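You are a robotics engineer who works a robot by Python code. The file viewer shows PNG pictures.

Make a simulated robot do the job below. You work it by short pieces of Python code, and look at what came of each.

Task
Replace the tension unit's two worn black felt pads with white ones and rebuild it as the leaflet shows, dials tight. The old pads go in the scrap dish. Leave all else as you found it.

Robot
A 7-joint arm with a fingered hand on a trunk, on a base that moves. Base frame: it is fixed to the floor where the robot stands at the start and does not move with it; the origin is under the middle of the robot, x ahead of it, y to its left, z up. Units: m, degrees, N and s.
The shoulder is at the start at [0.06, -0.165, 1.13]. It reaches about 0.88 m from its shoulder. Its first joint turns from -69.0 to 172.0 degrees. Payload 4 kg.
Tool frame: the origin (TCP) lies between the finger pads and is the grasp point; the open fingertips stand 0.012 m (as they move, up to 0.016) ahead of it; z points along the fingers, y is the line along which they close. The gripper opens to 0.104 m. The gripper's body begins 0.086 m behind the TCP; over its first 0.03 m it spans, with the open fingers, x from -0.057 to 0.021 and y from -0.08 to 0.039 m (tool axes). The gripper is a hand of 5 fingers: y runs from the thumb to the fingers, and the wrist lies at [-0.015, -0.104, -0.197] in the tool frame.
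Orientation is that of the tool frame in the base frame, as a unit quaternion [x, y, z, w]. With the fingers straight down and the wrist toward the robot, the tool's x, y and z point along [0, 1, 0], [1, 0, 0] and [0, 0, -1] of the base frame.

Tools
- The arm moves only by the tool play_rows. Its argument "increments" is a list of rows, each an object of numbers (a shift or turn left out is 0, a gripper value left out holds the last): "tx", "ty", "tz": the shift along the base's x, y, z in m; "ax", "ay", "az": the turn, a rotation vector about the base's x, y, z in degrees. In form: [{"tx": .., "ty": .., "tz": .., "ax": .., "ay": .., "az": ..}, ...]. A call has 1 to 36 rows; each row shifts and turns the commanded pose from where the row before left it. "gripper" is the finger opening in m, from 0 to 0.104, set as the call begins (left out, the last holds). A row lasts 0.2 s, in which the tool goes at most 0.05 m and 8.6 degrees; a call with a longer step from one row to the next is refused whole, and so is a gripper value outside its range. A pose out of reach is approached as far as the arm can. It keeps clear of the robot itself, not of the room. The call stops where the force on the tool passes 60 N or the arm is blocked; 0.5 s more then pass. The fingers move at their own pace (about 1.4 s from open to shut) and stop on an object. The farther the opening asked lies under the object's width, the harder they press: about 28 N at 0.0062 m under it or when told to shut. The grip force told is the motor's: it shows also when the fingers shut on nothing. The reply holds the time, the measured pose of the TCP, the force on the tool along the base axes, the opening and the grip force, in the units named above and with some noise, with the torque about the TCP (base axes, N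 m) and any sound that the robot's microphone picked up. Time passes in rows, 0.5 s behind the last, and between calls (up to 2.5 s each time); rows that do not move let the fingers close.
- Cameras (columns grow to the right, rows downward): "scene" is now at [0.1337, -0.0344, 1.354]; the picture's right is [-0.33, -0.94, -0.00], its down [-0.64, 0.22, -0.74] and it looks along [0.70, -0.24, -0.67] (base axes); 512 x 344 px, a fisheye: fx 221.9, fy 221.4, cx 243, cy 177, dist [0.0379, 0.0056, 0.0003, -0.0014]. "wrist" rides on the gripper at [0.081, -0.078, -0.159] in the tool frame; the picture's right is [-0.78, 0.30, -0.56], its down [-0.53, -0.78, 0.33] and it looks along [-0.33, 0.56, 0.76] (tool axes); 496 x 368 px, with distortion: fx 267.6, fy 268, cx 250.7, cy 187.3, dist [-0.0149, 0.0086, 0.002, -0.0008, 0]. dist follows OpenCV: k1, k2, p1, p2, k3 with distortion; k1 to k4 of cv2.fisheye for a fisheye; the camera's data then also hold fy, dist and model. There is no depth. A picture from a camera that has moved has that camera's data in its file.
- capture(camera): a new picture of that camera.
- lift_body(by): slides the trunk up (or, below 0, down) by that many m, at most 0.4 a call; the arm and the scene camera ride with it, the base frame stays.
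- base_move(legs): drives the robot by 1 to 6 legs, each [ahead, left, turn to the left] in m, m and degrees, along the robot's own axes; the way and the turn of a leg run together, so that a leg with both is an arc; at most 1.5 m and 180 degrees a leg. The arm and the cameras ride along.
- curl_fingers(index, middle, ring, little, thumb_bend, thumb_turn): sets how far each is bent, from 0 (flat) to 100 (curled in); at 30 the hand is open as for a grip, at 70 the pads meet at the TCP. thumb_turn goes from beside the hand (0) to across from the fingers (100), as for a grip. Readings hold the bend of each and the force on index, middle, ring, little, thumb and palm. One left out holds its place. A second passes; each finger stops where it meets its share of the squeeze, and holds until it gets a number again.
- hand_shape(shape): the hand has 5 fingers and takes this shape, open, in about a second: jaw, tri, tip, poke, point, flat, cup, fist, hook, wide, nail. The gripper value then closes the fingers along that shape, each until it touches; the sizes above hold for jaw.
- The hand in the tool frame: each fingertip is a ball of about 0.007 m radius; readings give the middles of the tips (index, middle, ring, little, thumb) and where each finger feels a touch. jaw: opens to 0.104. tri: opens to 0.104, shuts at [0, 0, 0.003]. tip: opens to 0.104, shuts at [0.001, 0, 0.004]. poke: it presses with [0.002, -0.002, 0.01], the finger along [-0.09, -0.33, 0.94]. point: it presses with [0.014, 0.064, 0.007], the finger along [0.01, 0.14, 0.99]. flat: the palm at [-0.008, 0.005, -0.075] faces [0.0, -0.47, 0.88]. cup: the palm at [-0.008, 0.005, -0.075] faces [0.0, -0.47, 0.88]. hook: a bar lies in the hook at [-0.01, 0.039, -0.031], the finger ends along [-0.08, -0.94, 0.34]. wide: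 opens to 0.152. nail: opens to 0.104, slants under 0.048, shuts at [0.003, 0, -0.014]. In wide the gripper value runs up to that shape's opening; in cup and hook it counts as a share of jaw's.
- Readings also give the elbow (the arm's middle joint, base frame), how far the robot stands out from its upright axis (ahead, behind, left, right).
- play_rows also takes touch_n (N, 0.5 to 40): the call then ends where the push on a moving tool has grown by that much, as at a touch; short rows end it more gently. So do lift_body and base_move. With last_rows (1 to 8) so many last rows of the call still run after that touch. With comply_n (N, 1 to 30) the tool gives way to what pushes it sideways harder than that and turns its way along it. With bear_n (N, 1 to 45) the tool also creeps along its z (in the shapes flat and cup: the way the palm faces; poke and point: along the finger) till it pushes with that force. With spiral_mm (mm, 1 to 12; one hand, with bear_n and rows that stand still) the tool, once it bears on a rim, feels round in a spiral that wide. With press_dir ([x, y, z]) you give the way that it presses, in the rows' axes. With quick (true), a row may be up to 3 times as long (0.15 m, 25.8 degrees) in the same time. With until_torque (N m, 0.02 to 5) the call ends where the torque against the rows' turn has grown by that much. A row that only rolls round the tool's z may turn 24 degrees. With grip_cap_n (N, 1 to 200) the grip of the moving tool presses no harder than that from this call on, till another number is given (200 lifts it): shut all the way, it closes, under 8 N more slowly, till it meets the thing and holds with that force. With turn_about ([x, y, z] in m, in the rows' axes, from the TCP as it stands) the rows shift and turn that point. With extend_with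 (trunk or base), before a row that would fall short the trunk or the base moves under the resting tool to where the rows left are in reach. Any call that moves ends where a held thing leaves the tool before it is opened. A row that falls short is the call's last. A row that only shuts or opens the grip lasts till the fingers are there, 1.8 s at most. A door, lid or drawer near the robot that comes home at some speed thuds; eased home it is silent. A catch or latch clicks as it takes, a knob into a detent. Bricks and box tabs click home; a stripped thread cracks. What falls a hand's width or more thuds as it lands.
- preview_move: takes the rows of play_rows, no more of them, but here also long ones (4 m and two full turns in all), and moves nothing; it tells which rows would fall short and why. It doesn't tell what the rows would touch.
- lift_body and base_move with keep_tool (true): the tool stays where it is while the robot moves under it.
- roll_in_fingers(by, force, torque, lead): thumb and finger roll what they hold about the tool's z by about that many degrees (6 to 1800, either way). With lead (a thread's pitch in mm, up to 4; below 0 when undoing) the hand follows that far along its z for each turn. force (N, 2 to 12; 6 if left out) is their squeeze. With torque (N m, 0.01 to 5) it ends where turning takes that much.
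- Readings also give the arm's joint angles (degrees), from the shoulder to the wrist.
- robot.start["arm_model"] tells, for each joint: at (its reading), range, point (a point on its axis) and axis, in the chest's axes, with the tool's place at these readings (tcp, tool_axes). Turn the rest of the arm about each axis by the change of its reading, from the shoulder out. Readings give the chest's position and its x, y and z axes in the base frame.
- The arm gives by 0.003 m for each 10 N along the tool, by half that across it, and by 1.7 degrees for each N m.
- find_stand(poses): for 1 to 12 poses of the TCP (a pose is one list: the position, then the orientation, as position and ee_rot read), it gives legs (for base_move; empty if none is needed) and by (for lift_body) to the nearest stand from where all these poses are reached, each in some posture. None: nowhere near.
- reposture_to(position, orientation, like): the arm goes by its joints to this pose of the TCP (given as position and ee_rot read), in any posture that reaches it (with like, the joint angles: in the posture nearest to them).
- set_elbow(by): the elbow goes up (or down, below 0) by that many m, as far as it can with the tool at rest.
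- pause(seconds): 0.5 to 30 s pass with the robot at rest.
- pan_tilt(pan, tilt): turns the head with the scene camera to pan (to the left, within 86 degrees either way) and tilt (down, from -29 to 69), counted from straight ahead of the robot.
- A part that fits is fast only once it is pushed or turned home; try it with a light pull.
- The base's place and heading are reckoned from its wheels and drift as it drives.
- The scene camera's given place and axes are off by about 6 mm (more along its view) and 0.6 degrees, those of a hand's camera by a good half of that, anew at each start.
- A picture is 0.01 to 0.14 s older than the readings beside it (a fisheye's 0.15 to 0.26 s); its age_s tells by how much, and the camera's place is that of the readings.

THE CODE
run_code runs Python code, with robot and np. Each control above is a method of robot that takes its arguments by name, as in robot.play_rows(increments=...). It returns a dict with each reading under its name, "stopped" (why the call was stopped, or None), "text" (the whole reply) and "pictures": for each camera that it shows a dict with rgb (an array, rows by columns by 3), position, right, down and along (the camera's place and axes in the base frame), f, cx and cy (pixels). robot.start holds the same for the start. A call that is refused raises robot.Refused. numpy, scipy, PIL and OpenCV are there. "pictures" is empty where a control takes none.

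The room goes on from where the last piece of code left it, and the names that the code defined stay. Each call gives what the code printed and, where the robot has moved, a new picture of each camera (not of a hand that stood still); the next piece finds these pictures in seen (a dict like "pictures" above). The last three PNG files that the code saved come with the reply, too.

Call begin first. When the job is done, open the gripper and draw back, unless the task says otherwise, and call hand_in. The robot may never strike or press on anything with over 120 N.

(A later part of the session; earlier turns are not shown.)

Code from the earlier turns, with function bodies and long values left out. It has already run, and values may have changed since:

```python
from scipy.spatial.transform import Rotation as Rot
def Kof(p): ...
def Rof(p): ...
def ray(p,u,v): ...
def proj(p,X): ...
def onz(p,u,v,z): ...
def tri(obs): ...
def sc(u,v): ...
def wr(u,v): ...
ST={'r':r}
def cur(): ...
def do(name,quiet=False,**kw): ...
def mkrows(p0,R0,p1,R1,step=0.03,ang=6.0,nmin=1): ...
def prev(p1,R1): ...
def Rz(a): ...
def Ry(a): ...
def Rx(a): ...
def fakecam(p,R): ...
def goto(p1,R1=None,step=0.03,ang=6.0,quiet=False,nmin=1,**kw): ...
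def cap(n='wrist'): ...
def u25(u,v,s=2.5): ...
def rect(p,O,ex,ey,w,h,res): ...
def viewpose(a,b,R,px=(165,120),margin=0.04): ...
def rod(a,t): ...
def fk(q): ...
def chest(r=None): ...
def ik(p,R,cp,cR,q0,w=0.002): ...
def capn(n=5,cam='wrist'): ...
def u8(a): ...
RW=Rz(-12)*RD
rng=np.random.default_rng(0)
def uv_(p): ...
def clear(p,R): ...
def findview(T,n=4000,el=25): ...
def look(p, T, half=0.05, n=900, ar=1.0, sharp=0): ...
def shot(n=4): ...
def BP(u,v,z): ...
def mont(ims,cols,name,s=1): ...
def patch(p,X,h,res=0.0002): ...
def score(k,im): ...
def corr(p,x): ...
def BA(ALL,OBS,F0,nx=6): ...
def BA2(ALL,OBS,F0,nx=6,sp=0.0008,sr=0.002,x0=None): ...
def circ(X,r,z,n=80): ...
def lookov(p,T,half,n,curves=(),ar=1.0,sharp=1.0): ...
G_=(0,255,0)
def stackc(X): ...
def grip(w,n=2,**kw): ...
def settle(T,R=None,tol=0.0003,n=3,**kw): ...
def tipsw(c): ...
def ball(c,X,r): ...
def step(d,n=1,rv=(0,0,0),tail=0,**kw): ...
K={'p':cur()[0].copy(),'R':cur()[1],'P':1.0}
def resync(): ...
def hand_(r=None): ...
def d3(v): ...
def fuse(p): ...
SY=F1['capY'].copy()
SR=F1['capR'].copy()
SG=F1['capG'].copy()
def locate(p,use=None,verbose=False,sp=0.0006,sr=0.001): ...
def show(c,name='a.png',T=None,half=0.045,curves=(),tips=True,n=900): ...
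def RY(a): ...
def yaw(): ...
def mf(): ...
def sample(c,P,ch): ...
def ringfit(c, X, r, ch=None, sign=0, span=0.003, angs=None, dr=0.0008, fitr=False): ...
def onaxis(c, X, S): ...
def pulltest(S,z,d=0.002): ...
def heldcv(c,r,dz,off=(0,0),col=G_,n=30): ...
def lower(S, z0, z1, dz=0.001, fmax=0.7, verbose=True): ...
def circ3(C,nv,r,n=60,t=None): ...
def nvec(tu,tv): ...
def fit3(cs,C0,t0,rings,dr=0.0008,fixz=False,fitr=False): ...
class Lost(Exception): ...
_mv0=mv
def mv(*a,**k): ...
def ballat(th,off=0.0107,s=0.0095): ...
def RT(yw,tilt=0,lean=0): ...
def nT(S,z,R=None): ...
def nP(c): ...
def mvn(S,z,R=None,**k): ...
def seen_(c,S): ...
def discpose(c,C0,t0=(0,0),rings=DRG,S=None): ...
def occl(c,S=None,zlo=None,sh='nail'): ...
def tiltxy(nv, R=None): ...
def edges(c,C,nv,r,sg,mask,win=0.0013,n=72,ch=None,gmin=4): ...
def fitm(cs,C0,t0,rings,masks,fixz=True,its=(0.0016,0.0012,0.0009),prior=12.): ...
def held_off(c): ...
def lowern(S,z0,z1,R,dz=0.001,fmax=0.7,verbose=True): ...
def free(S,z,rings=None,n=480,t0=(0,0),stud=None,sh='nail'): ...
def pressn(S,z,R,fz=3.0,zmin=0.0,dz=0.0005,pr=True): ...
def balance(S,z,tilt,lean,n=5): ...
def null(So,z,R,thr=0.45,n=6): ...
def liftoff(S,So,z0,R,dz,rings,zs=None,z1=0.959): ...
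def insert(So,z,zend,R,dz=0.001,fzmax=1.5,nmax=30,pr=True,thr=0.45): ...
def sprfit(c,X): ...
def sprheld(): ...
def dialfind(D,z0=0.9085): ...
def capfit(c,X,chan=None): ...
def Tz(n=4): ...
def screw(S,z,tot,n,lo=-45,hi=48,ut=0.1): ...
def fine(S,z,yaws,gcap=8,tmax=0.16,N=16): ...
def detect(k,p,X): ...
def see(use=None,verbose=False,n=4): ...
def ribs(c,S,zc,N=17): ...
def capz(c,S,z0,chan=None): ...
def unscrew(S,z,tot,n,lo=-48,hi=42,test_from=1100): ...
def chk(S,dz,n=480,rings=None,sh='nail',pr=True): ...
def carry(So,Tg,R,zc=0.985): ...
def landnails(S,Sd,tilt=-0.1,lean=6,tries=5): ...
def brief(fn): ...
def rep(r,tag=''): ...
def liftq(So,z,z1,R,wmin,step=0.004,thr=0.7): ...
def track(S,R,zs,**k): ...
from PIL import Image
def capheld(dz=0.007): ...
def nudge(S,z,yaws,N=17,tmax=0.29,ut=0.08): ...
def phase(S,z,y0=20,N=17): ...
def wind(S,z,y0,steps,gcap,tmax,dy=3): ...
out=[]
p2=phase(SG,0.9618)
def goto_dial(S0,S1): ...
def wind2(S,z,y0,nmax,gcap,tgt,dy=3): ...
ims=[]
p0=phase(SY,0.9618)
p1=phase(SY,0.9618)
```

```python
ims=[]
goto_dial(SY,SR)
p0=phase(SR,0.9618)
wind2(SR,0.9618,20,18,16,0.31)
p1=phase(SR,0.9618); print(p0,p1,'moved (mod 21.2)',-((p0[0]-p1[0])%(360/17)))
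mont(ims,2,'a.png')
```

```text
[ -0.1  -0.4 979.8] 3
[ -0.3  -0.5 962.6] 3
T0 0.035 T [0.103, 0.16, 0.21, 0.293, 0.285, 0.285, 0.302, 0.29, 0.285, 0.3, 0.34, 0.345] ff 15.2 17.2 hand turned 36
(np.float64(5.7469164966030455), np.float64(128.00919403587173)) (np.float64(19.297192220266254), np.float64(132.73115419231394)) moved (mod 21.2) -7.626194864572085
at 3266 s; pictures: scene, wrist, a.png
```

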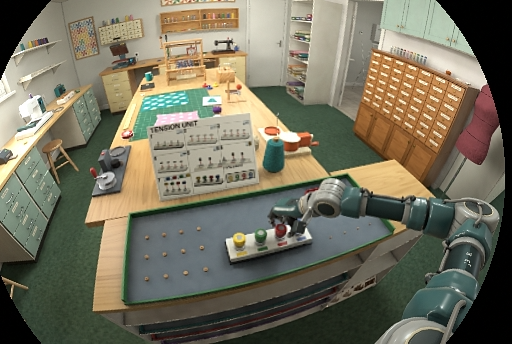

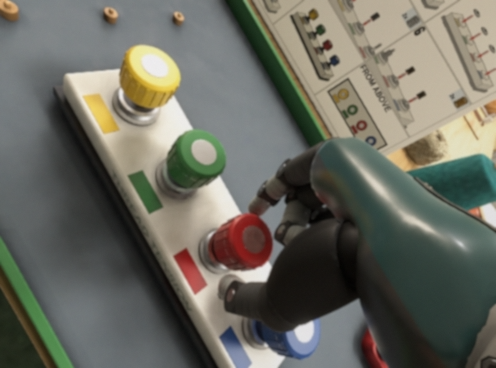

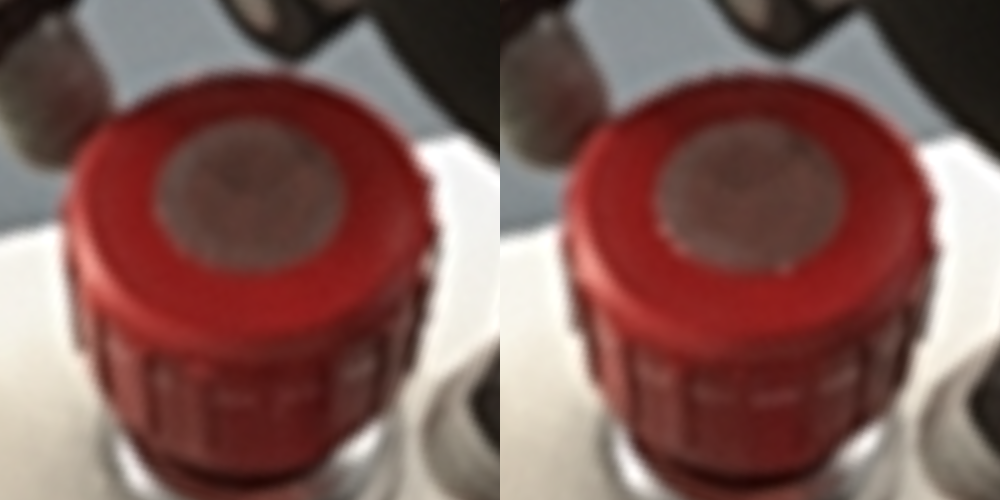

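```python
ims=[]
SB=SR+(SR-SG); SB[2]=0.9692; print(d3(SB))
grip(0.046,3)
mv([SR[0],SR[1],0.9618],RW,ang=8)
mv([SR[0],SR[1],0.992],RW,stepl=0.008)
mv([SB[0],SB[1],0.992],RW,stepl=0.02)
mv([SB[0],SB[1],0.98],RW,stepl=0.006); c=see(); print(seen_(c,SB),c['nlm'],capz(c,SB,0.9692))
C,s_=capfit(c,SB); print(d3(C-SB),s_)
show(c,'a.png',T=[SB[0],SB[1],0.96],half=0.035,n=600,tips=False,curves=[(circ(SB,0.0087,0.9692,24),G_)])
```

```text
[ 619.2 -309.5  969.2]
[  0.7  -0.4 980.7] 4 (np.float64(0.9686), np.float64(0.42), np.float64(4.2))
[-0.   1.2  0. ] 2.2829025722665586
at 3272 s; pictures: scene, wrist, a.png
```

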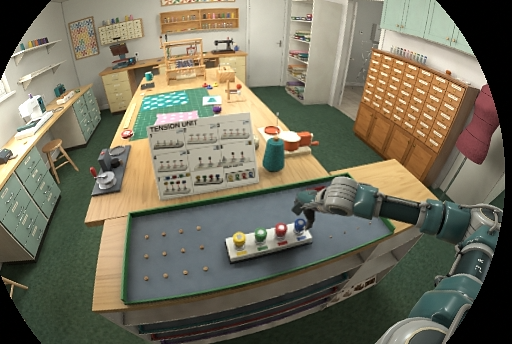

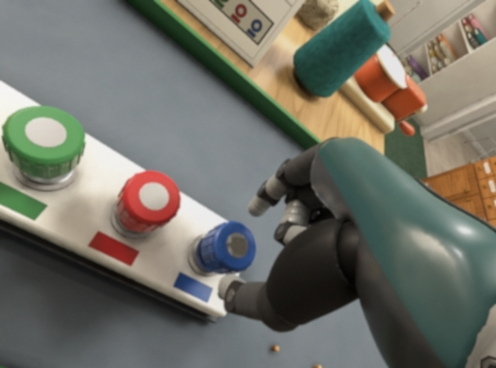

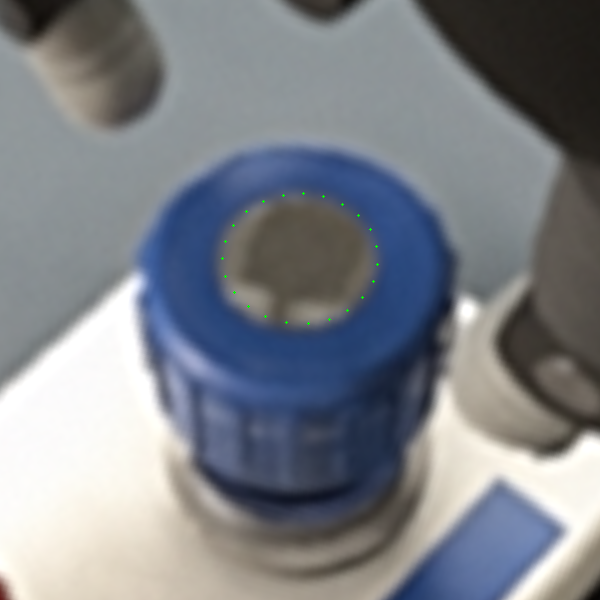

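```python
ims=[]
SB=SB+BP(0,0.0006,0)*[1,1,0]
mv([SB[0],SB[1],0.962],RW,stepl=0.004); c=see(); print(seen_(c,SB))
p0=phase(SB,0.9618,y0=0)
wind(SB,0.9618,0,4,14,0.19)
p1=phase(SB,0.9618,y0=0); print(p0,p1,'moved',(p1[0]-p0[0]+180/17)%(360/17)-180/17)
mv([SB[0],SB[1],1.0],RW,stepl=0.008,ang=6)
mont(ims,2,'a.png')
```

```text
[  0.1   0.2 961.7]
T0 -0.04 T [0.005, 0.122, 0.17, 0.268] ff 13.8 11.8 hand turned 12
(np.float64(8.343794028791919), np.float64(147.5512643107301)) (np.float64(2.4617107577271073), np.float64(150.3057549380166)) moved -5.882083271064811
at 3298 s; pictures: scene, wrist, a.png
```

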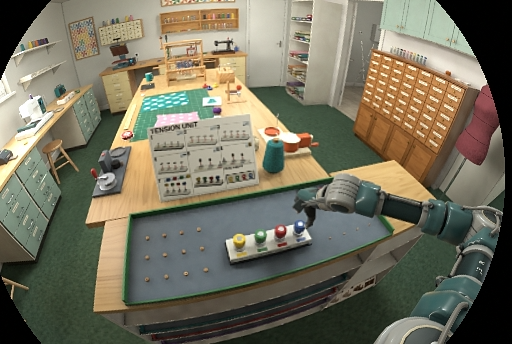

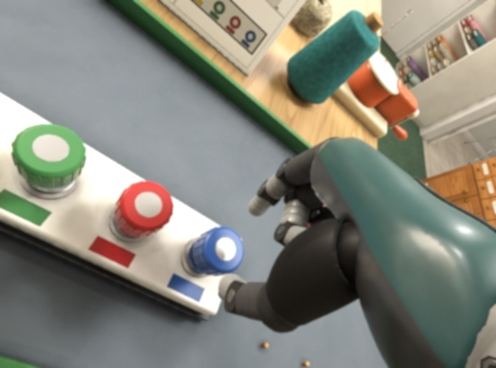

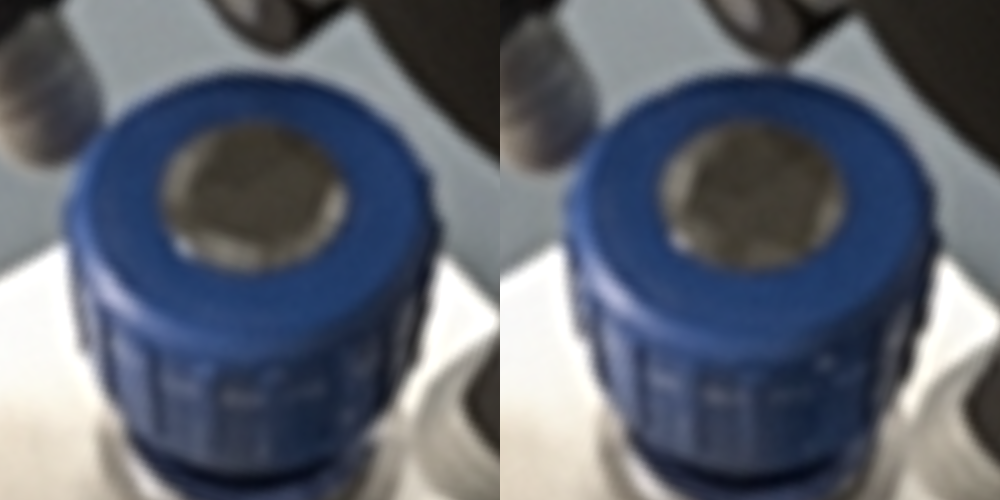

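```python
for fn in [findview,clear,goto,viewpose,look,shot,prev]: brief(fn)
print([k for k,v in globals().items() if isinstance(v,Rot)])
```

```text
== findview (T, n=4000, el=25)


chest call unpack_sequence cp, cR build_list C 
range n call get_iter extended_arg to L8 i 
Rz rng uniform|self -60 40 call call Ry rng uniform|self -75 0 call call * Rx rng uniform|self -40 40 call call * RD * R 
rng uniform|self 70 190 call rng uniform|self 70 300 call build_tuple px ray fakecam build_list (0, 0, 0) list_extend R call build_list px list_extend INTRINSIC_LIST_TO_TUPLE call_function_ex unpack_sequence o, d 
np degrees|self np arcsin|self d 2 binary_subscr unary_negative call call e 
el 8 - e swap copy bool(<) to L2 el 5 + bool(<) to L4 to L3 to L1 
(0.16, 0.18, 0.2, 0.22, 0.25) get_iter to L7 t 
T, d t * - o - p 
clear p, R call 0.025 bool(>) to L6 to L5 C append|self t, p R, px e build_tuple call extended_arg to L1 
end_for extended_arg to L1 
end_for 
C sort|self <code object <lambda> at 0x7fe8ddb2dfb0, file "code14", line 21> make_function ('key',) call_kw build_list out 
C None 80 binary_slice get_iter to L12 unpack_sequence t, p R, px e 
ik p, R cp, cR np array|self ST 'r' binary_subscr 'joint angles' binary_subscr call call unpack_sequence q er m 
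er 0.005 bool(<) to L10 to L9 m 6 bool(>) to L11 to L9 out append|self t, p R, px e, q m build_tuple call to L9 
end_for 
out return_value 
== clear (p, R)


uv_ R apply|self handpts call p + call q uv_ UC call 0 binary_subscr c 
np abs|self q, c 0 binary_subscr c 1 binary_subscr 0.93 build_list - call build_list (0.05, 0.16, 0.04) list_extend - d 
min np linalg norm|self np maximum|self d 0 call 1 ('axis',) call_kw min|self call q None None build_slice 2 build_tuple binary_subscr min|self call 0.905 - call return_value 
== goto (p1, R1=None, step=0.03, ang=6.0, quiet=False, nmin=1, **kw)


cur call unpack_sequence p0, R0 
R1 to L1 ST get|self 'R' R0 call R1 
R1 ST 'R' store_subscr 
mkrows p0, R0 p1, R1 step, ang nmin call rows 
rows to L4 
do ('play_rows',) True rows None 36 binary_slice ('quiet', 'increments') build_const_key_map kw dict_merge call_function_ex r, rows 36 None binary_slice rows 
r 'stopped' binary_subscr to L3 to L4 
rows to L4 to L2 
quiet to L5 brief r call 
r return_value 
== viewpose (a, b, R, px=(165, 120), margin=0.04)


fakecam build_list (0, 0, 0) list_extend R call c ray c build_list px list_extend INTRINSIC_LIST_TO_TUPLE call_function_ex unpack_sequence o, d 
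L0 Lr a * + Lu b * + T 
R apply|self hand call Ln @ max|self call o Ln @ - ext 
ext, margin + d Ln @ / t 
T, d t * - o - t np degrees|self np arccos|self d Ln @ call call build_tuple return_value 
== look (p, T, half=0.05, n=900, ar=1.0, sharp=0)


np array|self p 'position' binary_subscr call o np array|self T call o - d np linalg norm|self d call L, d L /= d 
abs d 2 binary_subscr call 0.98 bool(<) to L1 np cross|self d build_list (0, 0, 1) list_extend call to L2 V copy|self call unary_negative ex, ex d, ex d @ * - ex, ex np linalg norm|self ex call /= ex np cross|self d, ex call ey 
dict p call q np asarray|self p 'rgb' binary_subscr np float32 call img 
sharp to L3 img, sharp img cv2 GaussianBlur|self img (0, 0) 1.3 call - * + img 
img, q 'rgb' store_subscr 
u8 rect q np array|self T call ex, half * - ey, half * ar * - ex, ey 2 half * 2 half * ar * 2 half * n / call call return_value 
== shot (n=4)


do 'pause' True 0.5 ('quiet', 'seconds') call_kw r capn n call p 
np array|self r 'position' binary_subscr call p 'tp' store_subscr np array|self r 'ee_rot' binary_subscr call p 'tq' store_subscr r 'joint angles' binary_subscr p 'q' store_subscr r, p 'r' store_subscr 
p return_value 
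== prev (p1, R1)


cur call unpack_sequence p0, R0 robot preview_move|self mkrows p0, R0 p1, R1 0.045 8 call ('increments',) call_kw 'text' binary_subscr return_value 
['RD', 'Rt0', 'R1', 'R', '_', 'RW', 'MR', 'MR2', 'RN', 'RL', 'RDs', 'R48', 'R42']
at 3298 s; pictures: none, as the robot has not moved
```

```python
T=np.array([SG[0],SG[1],0.935])
cands=findview(T,n=3000,el=27)
print(len(cands))
for i,(t,p,R,px,e,q,m) in enumerate(cands[:14]):
    print(i,t,d3(p),'rot from RW',round(np.degrees((R*RW.inv()).magnitude())),np.round(px),round(e),np.round(q),round(m),'clear',round(clear(p,R),3),'dir',d3(T-(p+R.apply([0.081,-0.078,-0.159]))))
```

```text
72
0 0.18 [ 541.7 -238.9  983.4] rot from RW 69 [ 71. 194.] 31 [ -9.   3. -22. 123. -80. -87.  54.] 21 clear 0.025 dir [  88.5 -127.6  -92.2]
1 0.18 [ 528.3 -237.7  987.2] rot from RW 67 [ 88. 121.] 19 [ -7.  10. -29. 123. -79. -94.  38.] 21 clear 0.029 dir [ 105.7 -133.5  -59.7]
2 0.18 [ 529.6 -226.7  987. ] rot from RW 73 [ 74. 163.] 25 [ -7.  -2. -24. 119. -88. -91.  47.] 21 clear 0.03 dir [  78.4 -143.1  -77.3]
3 0.18 [ 524.4 -235.8  981. ] rot from RW 70 [ 72. 144.] 24 [-11.   1. -23. 122. -85. -88.  48.] 22 clear 0.031 dir [  96.5 -134.2  -72.4]
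4 0.2 [ 532.1 -229.5  972.6] rot from RW 64 [ 98. 167.] 23 [ -6.  23. -37. 127. -70. -99.  63.] 16 clear 0.026 dir [ 127.3 -133.9  -78. ]
5 0.2 [ 535.2 -215.1  998.8] rot from RW 73 [ 76. 199.] 22 [ -8.   7. -31. 121. -89. -91.  55.] 23 clear 0.035 dir [ 102.7 -155.6  -74.1]
6 0.2 [ 549.5 -193.5 1009.6] rot from RW 81 [ 87. 230.] 23 [ -2.  -5. -28. 111. -99. -95.  52.] 18 clear 0.025 dir [  50.4 -177.1  -79.8]
7 0.2 [ 553.3 -216.  1005.5] rot from RW 75 [ 84. 251.] 23 [ -7.  14. -34. 120. -87. -90.  67.] 24 clear 0.026 dir [ 105.9 -151.7  -78. ]
8 0.2 [ 562.4 -217.2 1011.7] rot from RW 69 [ 85. 242.] 24 [ -3.  21. -38. 124. -78. -93.  58.] 20 clear 0.027 dir [ 110.2 -147.3  -80.4]
9 0.2 [ 531.7 -216.7  981.5] rot from RW 66 [ 98. 173.] 29 [ -9.   0. -25. 124. -80. -91.  49.] 20 clear 0.028 dir [  93.6 -148.2  -97.6]
10 0.2 [ 512.2 -232.3  973.3] rot from RW 62 [ 84. 127.] 28 [-11.   6. -25. 129. -73. -93.  47.] 15 clear 0.035 dir [ 119.1 -131.1  -93.8]
11 0.2 [ 503.8 -256.2  949.7] rot from RW 50 [87. 82.] 30 [  -8.   32.  -31.  136.  -43. -104.   61.] 8 clear 0.026 dir [ 145.8  -92.7 -101.4]
12 0.2 [ 518.9 -213.3  964.5] rot from RW 68 [110. 143.] 21 [-12.  -0. -26. 122. -84. -89.  54.] 22 clear 0.027 dir [ 106.7 -153.6  -72.2]
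13 0.2 [ 503.8 -264.5  954.6] rot from RW 51 [81. 71.] 27 [  -8.   36.  -34.  136.  -46. -104.   61.] 8 clear 0.026 dir [154.4 -89.8 -90.5]
at 3298 s; pictures: none, as the robot has not moved
```

```python
def mild(T,emax=35,n=6000):
    out=[]
    for i in range(n):
        rv=rng.normal(size=3); rv*=rng.uniform(10,38)/np.linalg.norm(rv)
        R=Rot.from_rotvec(np.radians(rv))*RY(rng.uniform(-15,20))
        px=(rng.uniform(90,210),rng.uniform(70,280))
        o,d=ray(fakecam([0,0,0],R),*px)
        e=np.degrees(np.arcsin(-d[2]))
        if not 15<e<emax: continue
        for t in (0.19,0.21,0.23,0.25):
            p=T-d*t-o
            if clear(p,R)>0.035:
                out.append((t+e*0.002+np.degrees((R*RW.inv()).magnitude())*0.0005,t,p,R,px,e)); break
    out.sort(key=lambda a:a[0]); return out
cs=mild(np.array([SG[0],SG[1],0.935]))
print(len(cs))
good=[]
for i,(sc_,t,p,R,px,e) in enumerate(cs[:12]):
    txt=prev(p,R)
    print(i,t,d3(p),round(np.degrees((R*RW.inv()).magnitude())),np.round(px),round(e),round(clear(p,R),3),txt[:110].replace('\n',' | '))
```

```text
9
0 0.23 [ 557.1 -302.7 1003.7] 38 [91. 76.] 33 0.036 every row is in reach | fingertips at the last pose, as now bent (base frame): [[0.512, -0.417, 1.01], [0.464, -
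1 0.25 [ 531.9 -262.1  981.4] 38 [109. 160.] 31 0.044 every row is in reach | fingertips at the last pose, as now bent (base frame): [[0.491, -0.381, 0.994], [0.438, 
2 0.25 [ 522.4 -247.2  986.4] 32 [138. 127.] 33 0.037 would fall short: row 4 (row 4: joint 4 at its end (1 is at the shoulder); short by 0.011 m and 3.0 degrees; t
3 0.25 [ 555.7 -277.9  996.3] 33 [139. 118.] 34 0.035 every row is in reach | fingertips at the last pose, as now bent (base frame): [[0.517, -0.388, 1.002], [0.467, 
4 0.25 [ 562.1 -278.   992.3] 32 [110. 163.] 35 0.036 every row is in reach | fingertips at the last pose, as now bent (base frame): [[0.521, -0.394, 1.003], [0.466, 
5 0.25 [ 555.  -231.3  994.8] 34 [143. 194.] 34 0.04 every row is in reach | fingertips at the last pose, as now bent (base frame): [[0.522, -0.352, 1.007], [0.468, 
6 0.25 [ 574.9 -277.7 1012.3] 40 [110. 148.] 33 0.044 every row is in reach | fingertips at the last pose, as now bent (base frame): [[0.535, -0.389, 1.022], [0.48, -
7 0.25 [ 558.8 -294.9 1005.4] 39 [140.  84.] 35 0.038 every row is in reach | fingertips at the last pose, as now bent (base frame): [[0.517, -0.403, 1.008], [0.471, 
8 0.25 [ 582.1 -274.4 1010. ] 48 [146. 125.] 33 0.037 every row is in reach | fingertips at the last pose, as now bent (base frame): [[0.542, -0.381, 1.014], [0.492,
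at 3298 s; pictures: scene, wrist
```

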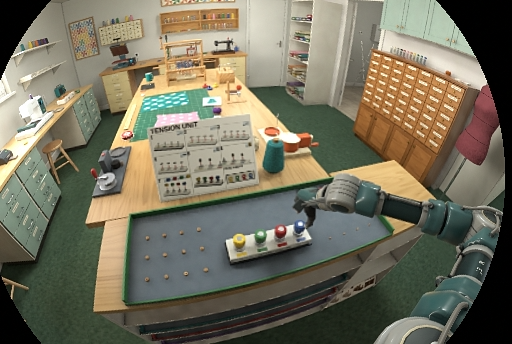

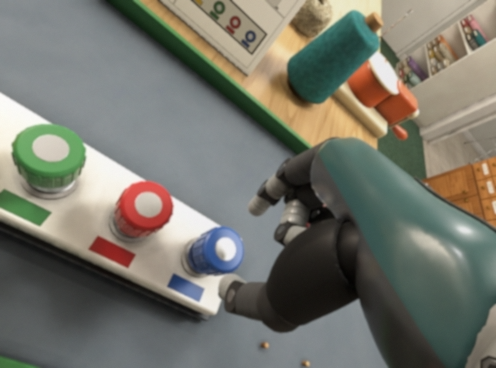

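```python
sc_,t,p,R,px,e=cs[5]
mv([SB[0],SB[1],1.04],RW,stepl=0.01)
mv(p+[0,0,0.045],R,stepl=0.012,ang=4)
mv(p,R,stepl=0.008,touch_n=4)
c=shot(6)
ims=[look(c,[S[0],S[1],0.942],half=0.036,n=450,sharp=0.8) for S in (SY,SG,SR,SB)]
mont(ims,4,'a.png')
```

```text
off by [ 13.4 -23.8  -1.7]
at 3304 s; pictures: scene, wrist, a.png
```

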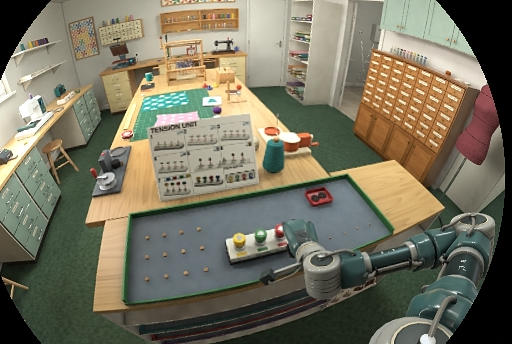

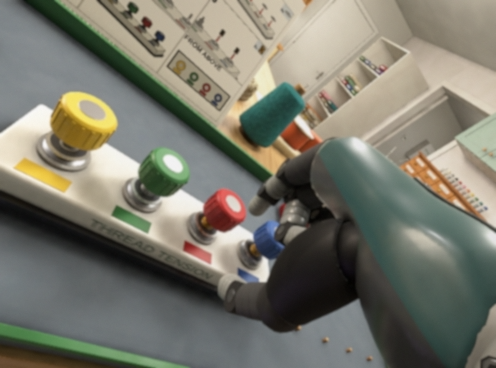

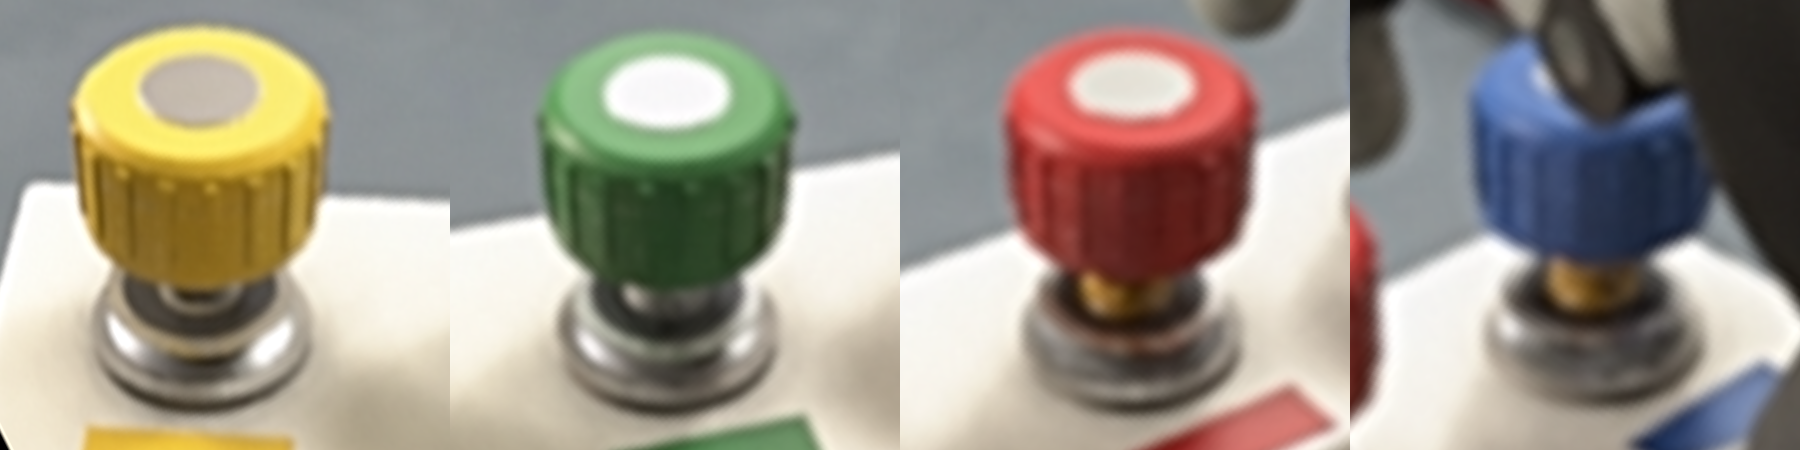

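```python
print(ST['r']['mean force'],ST['r']['finger forces'])
resync()
p_now=np.array(ST['r']['position']); K['R']=Rot.from_quat(ST['r']['ee_rot'])
mv(p_now+[0.01,-0.01,0.07],K['R'],stepl=0.01)
Pend=BP(0.60,-0.45,1.12)
print(prev(Pend,RW)[:120])
mv(Pend,RW,stepl=0.015,ang=4)
r=do('hand_shape',quiet=True,shape='jaw')
r=grip(0.104,6,grip_cap_n=200); print(r['width'],r['position'],r['contact_force'],r['finger forces'])
s=robot.capture(camera='scene')['pictures']['scene']
Image.fromarray(s['rgb']).crop((80,100,440,320)).resize((1440,880),Image.BICUBIC).save('a.png')
s0=robot.start['pictures']['scene']
Image.fromarray(s0['rgb']).resize((1280,860),Image.BICUBIC).save('b.png')
```

```text
[-0.02, 0.04, -0.27] [0.1, 0.1, 0.1, 0.0, 0.0, 0.1]
  off by [ -6.9   6.  -56.9]
every row is in reach
fingertips at the last pose, as now bent (base frame): [[0.524, -0.57, 1.117], [0.489, -0.572, 1.1
0.0957 [0.4949, -0.5643, 1.123] [0.7, -0.4, -0.1] [0.0, 0.0, 0.0, 0.0, 0.1, 0.1]
at 3311 s; pictures: scene, wrist, a.png, b.png
```

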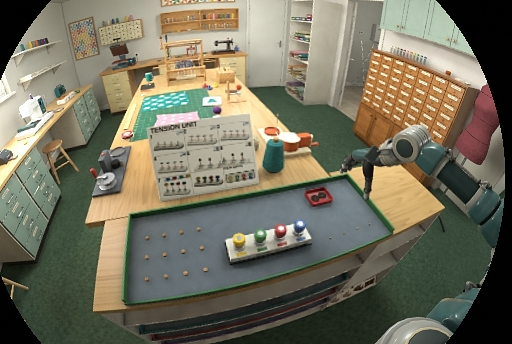

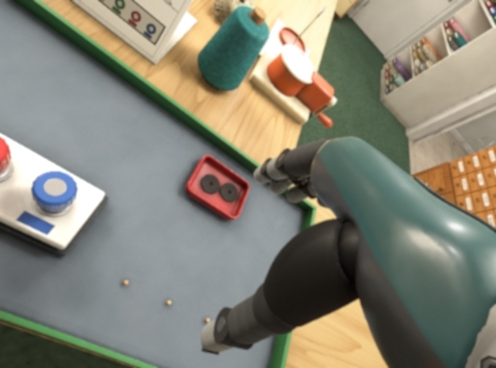

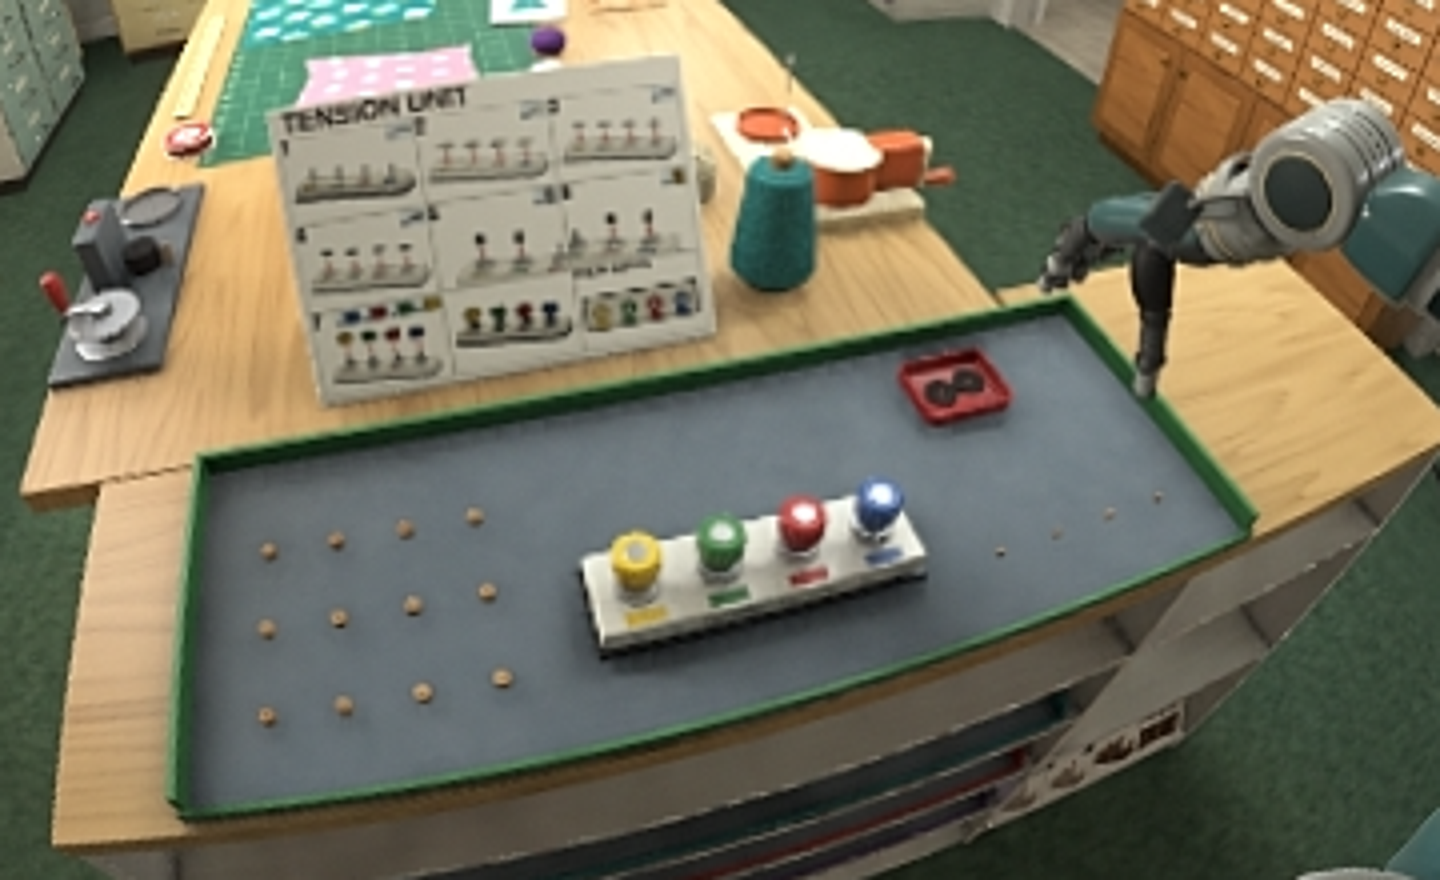

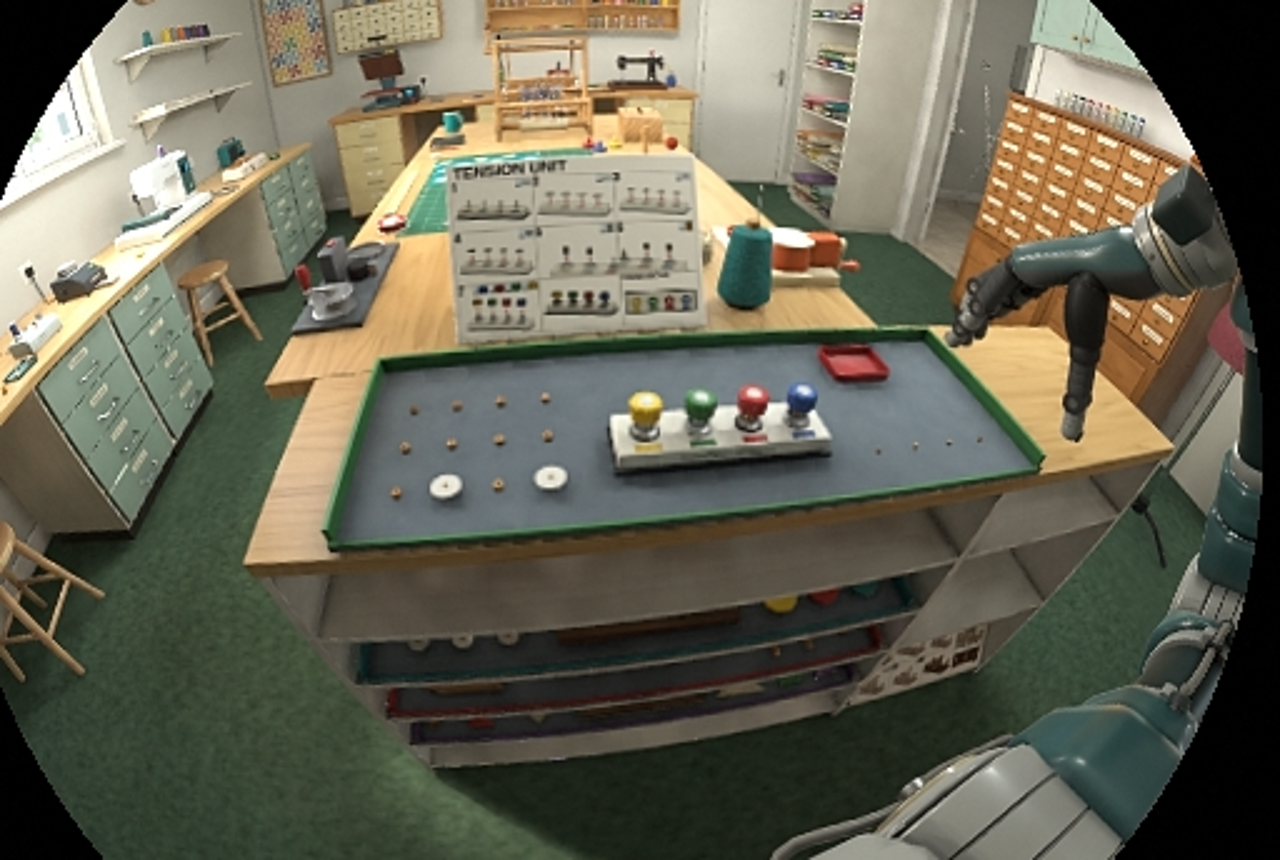

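Request:
hand_in()

```text
Handed in.
```

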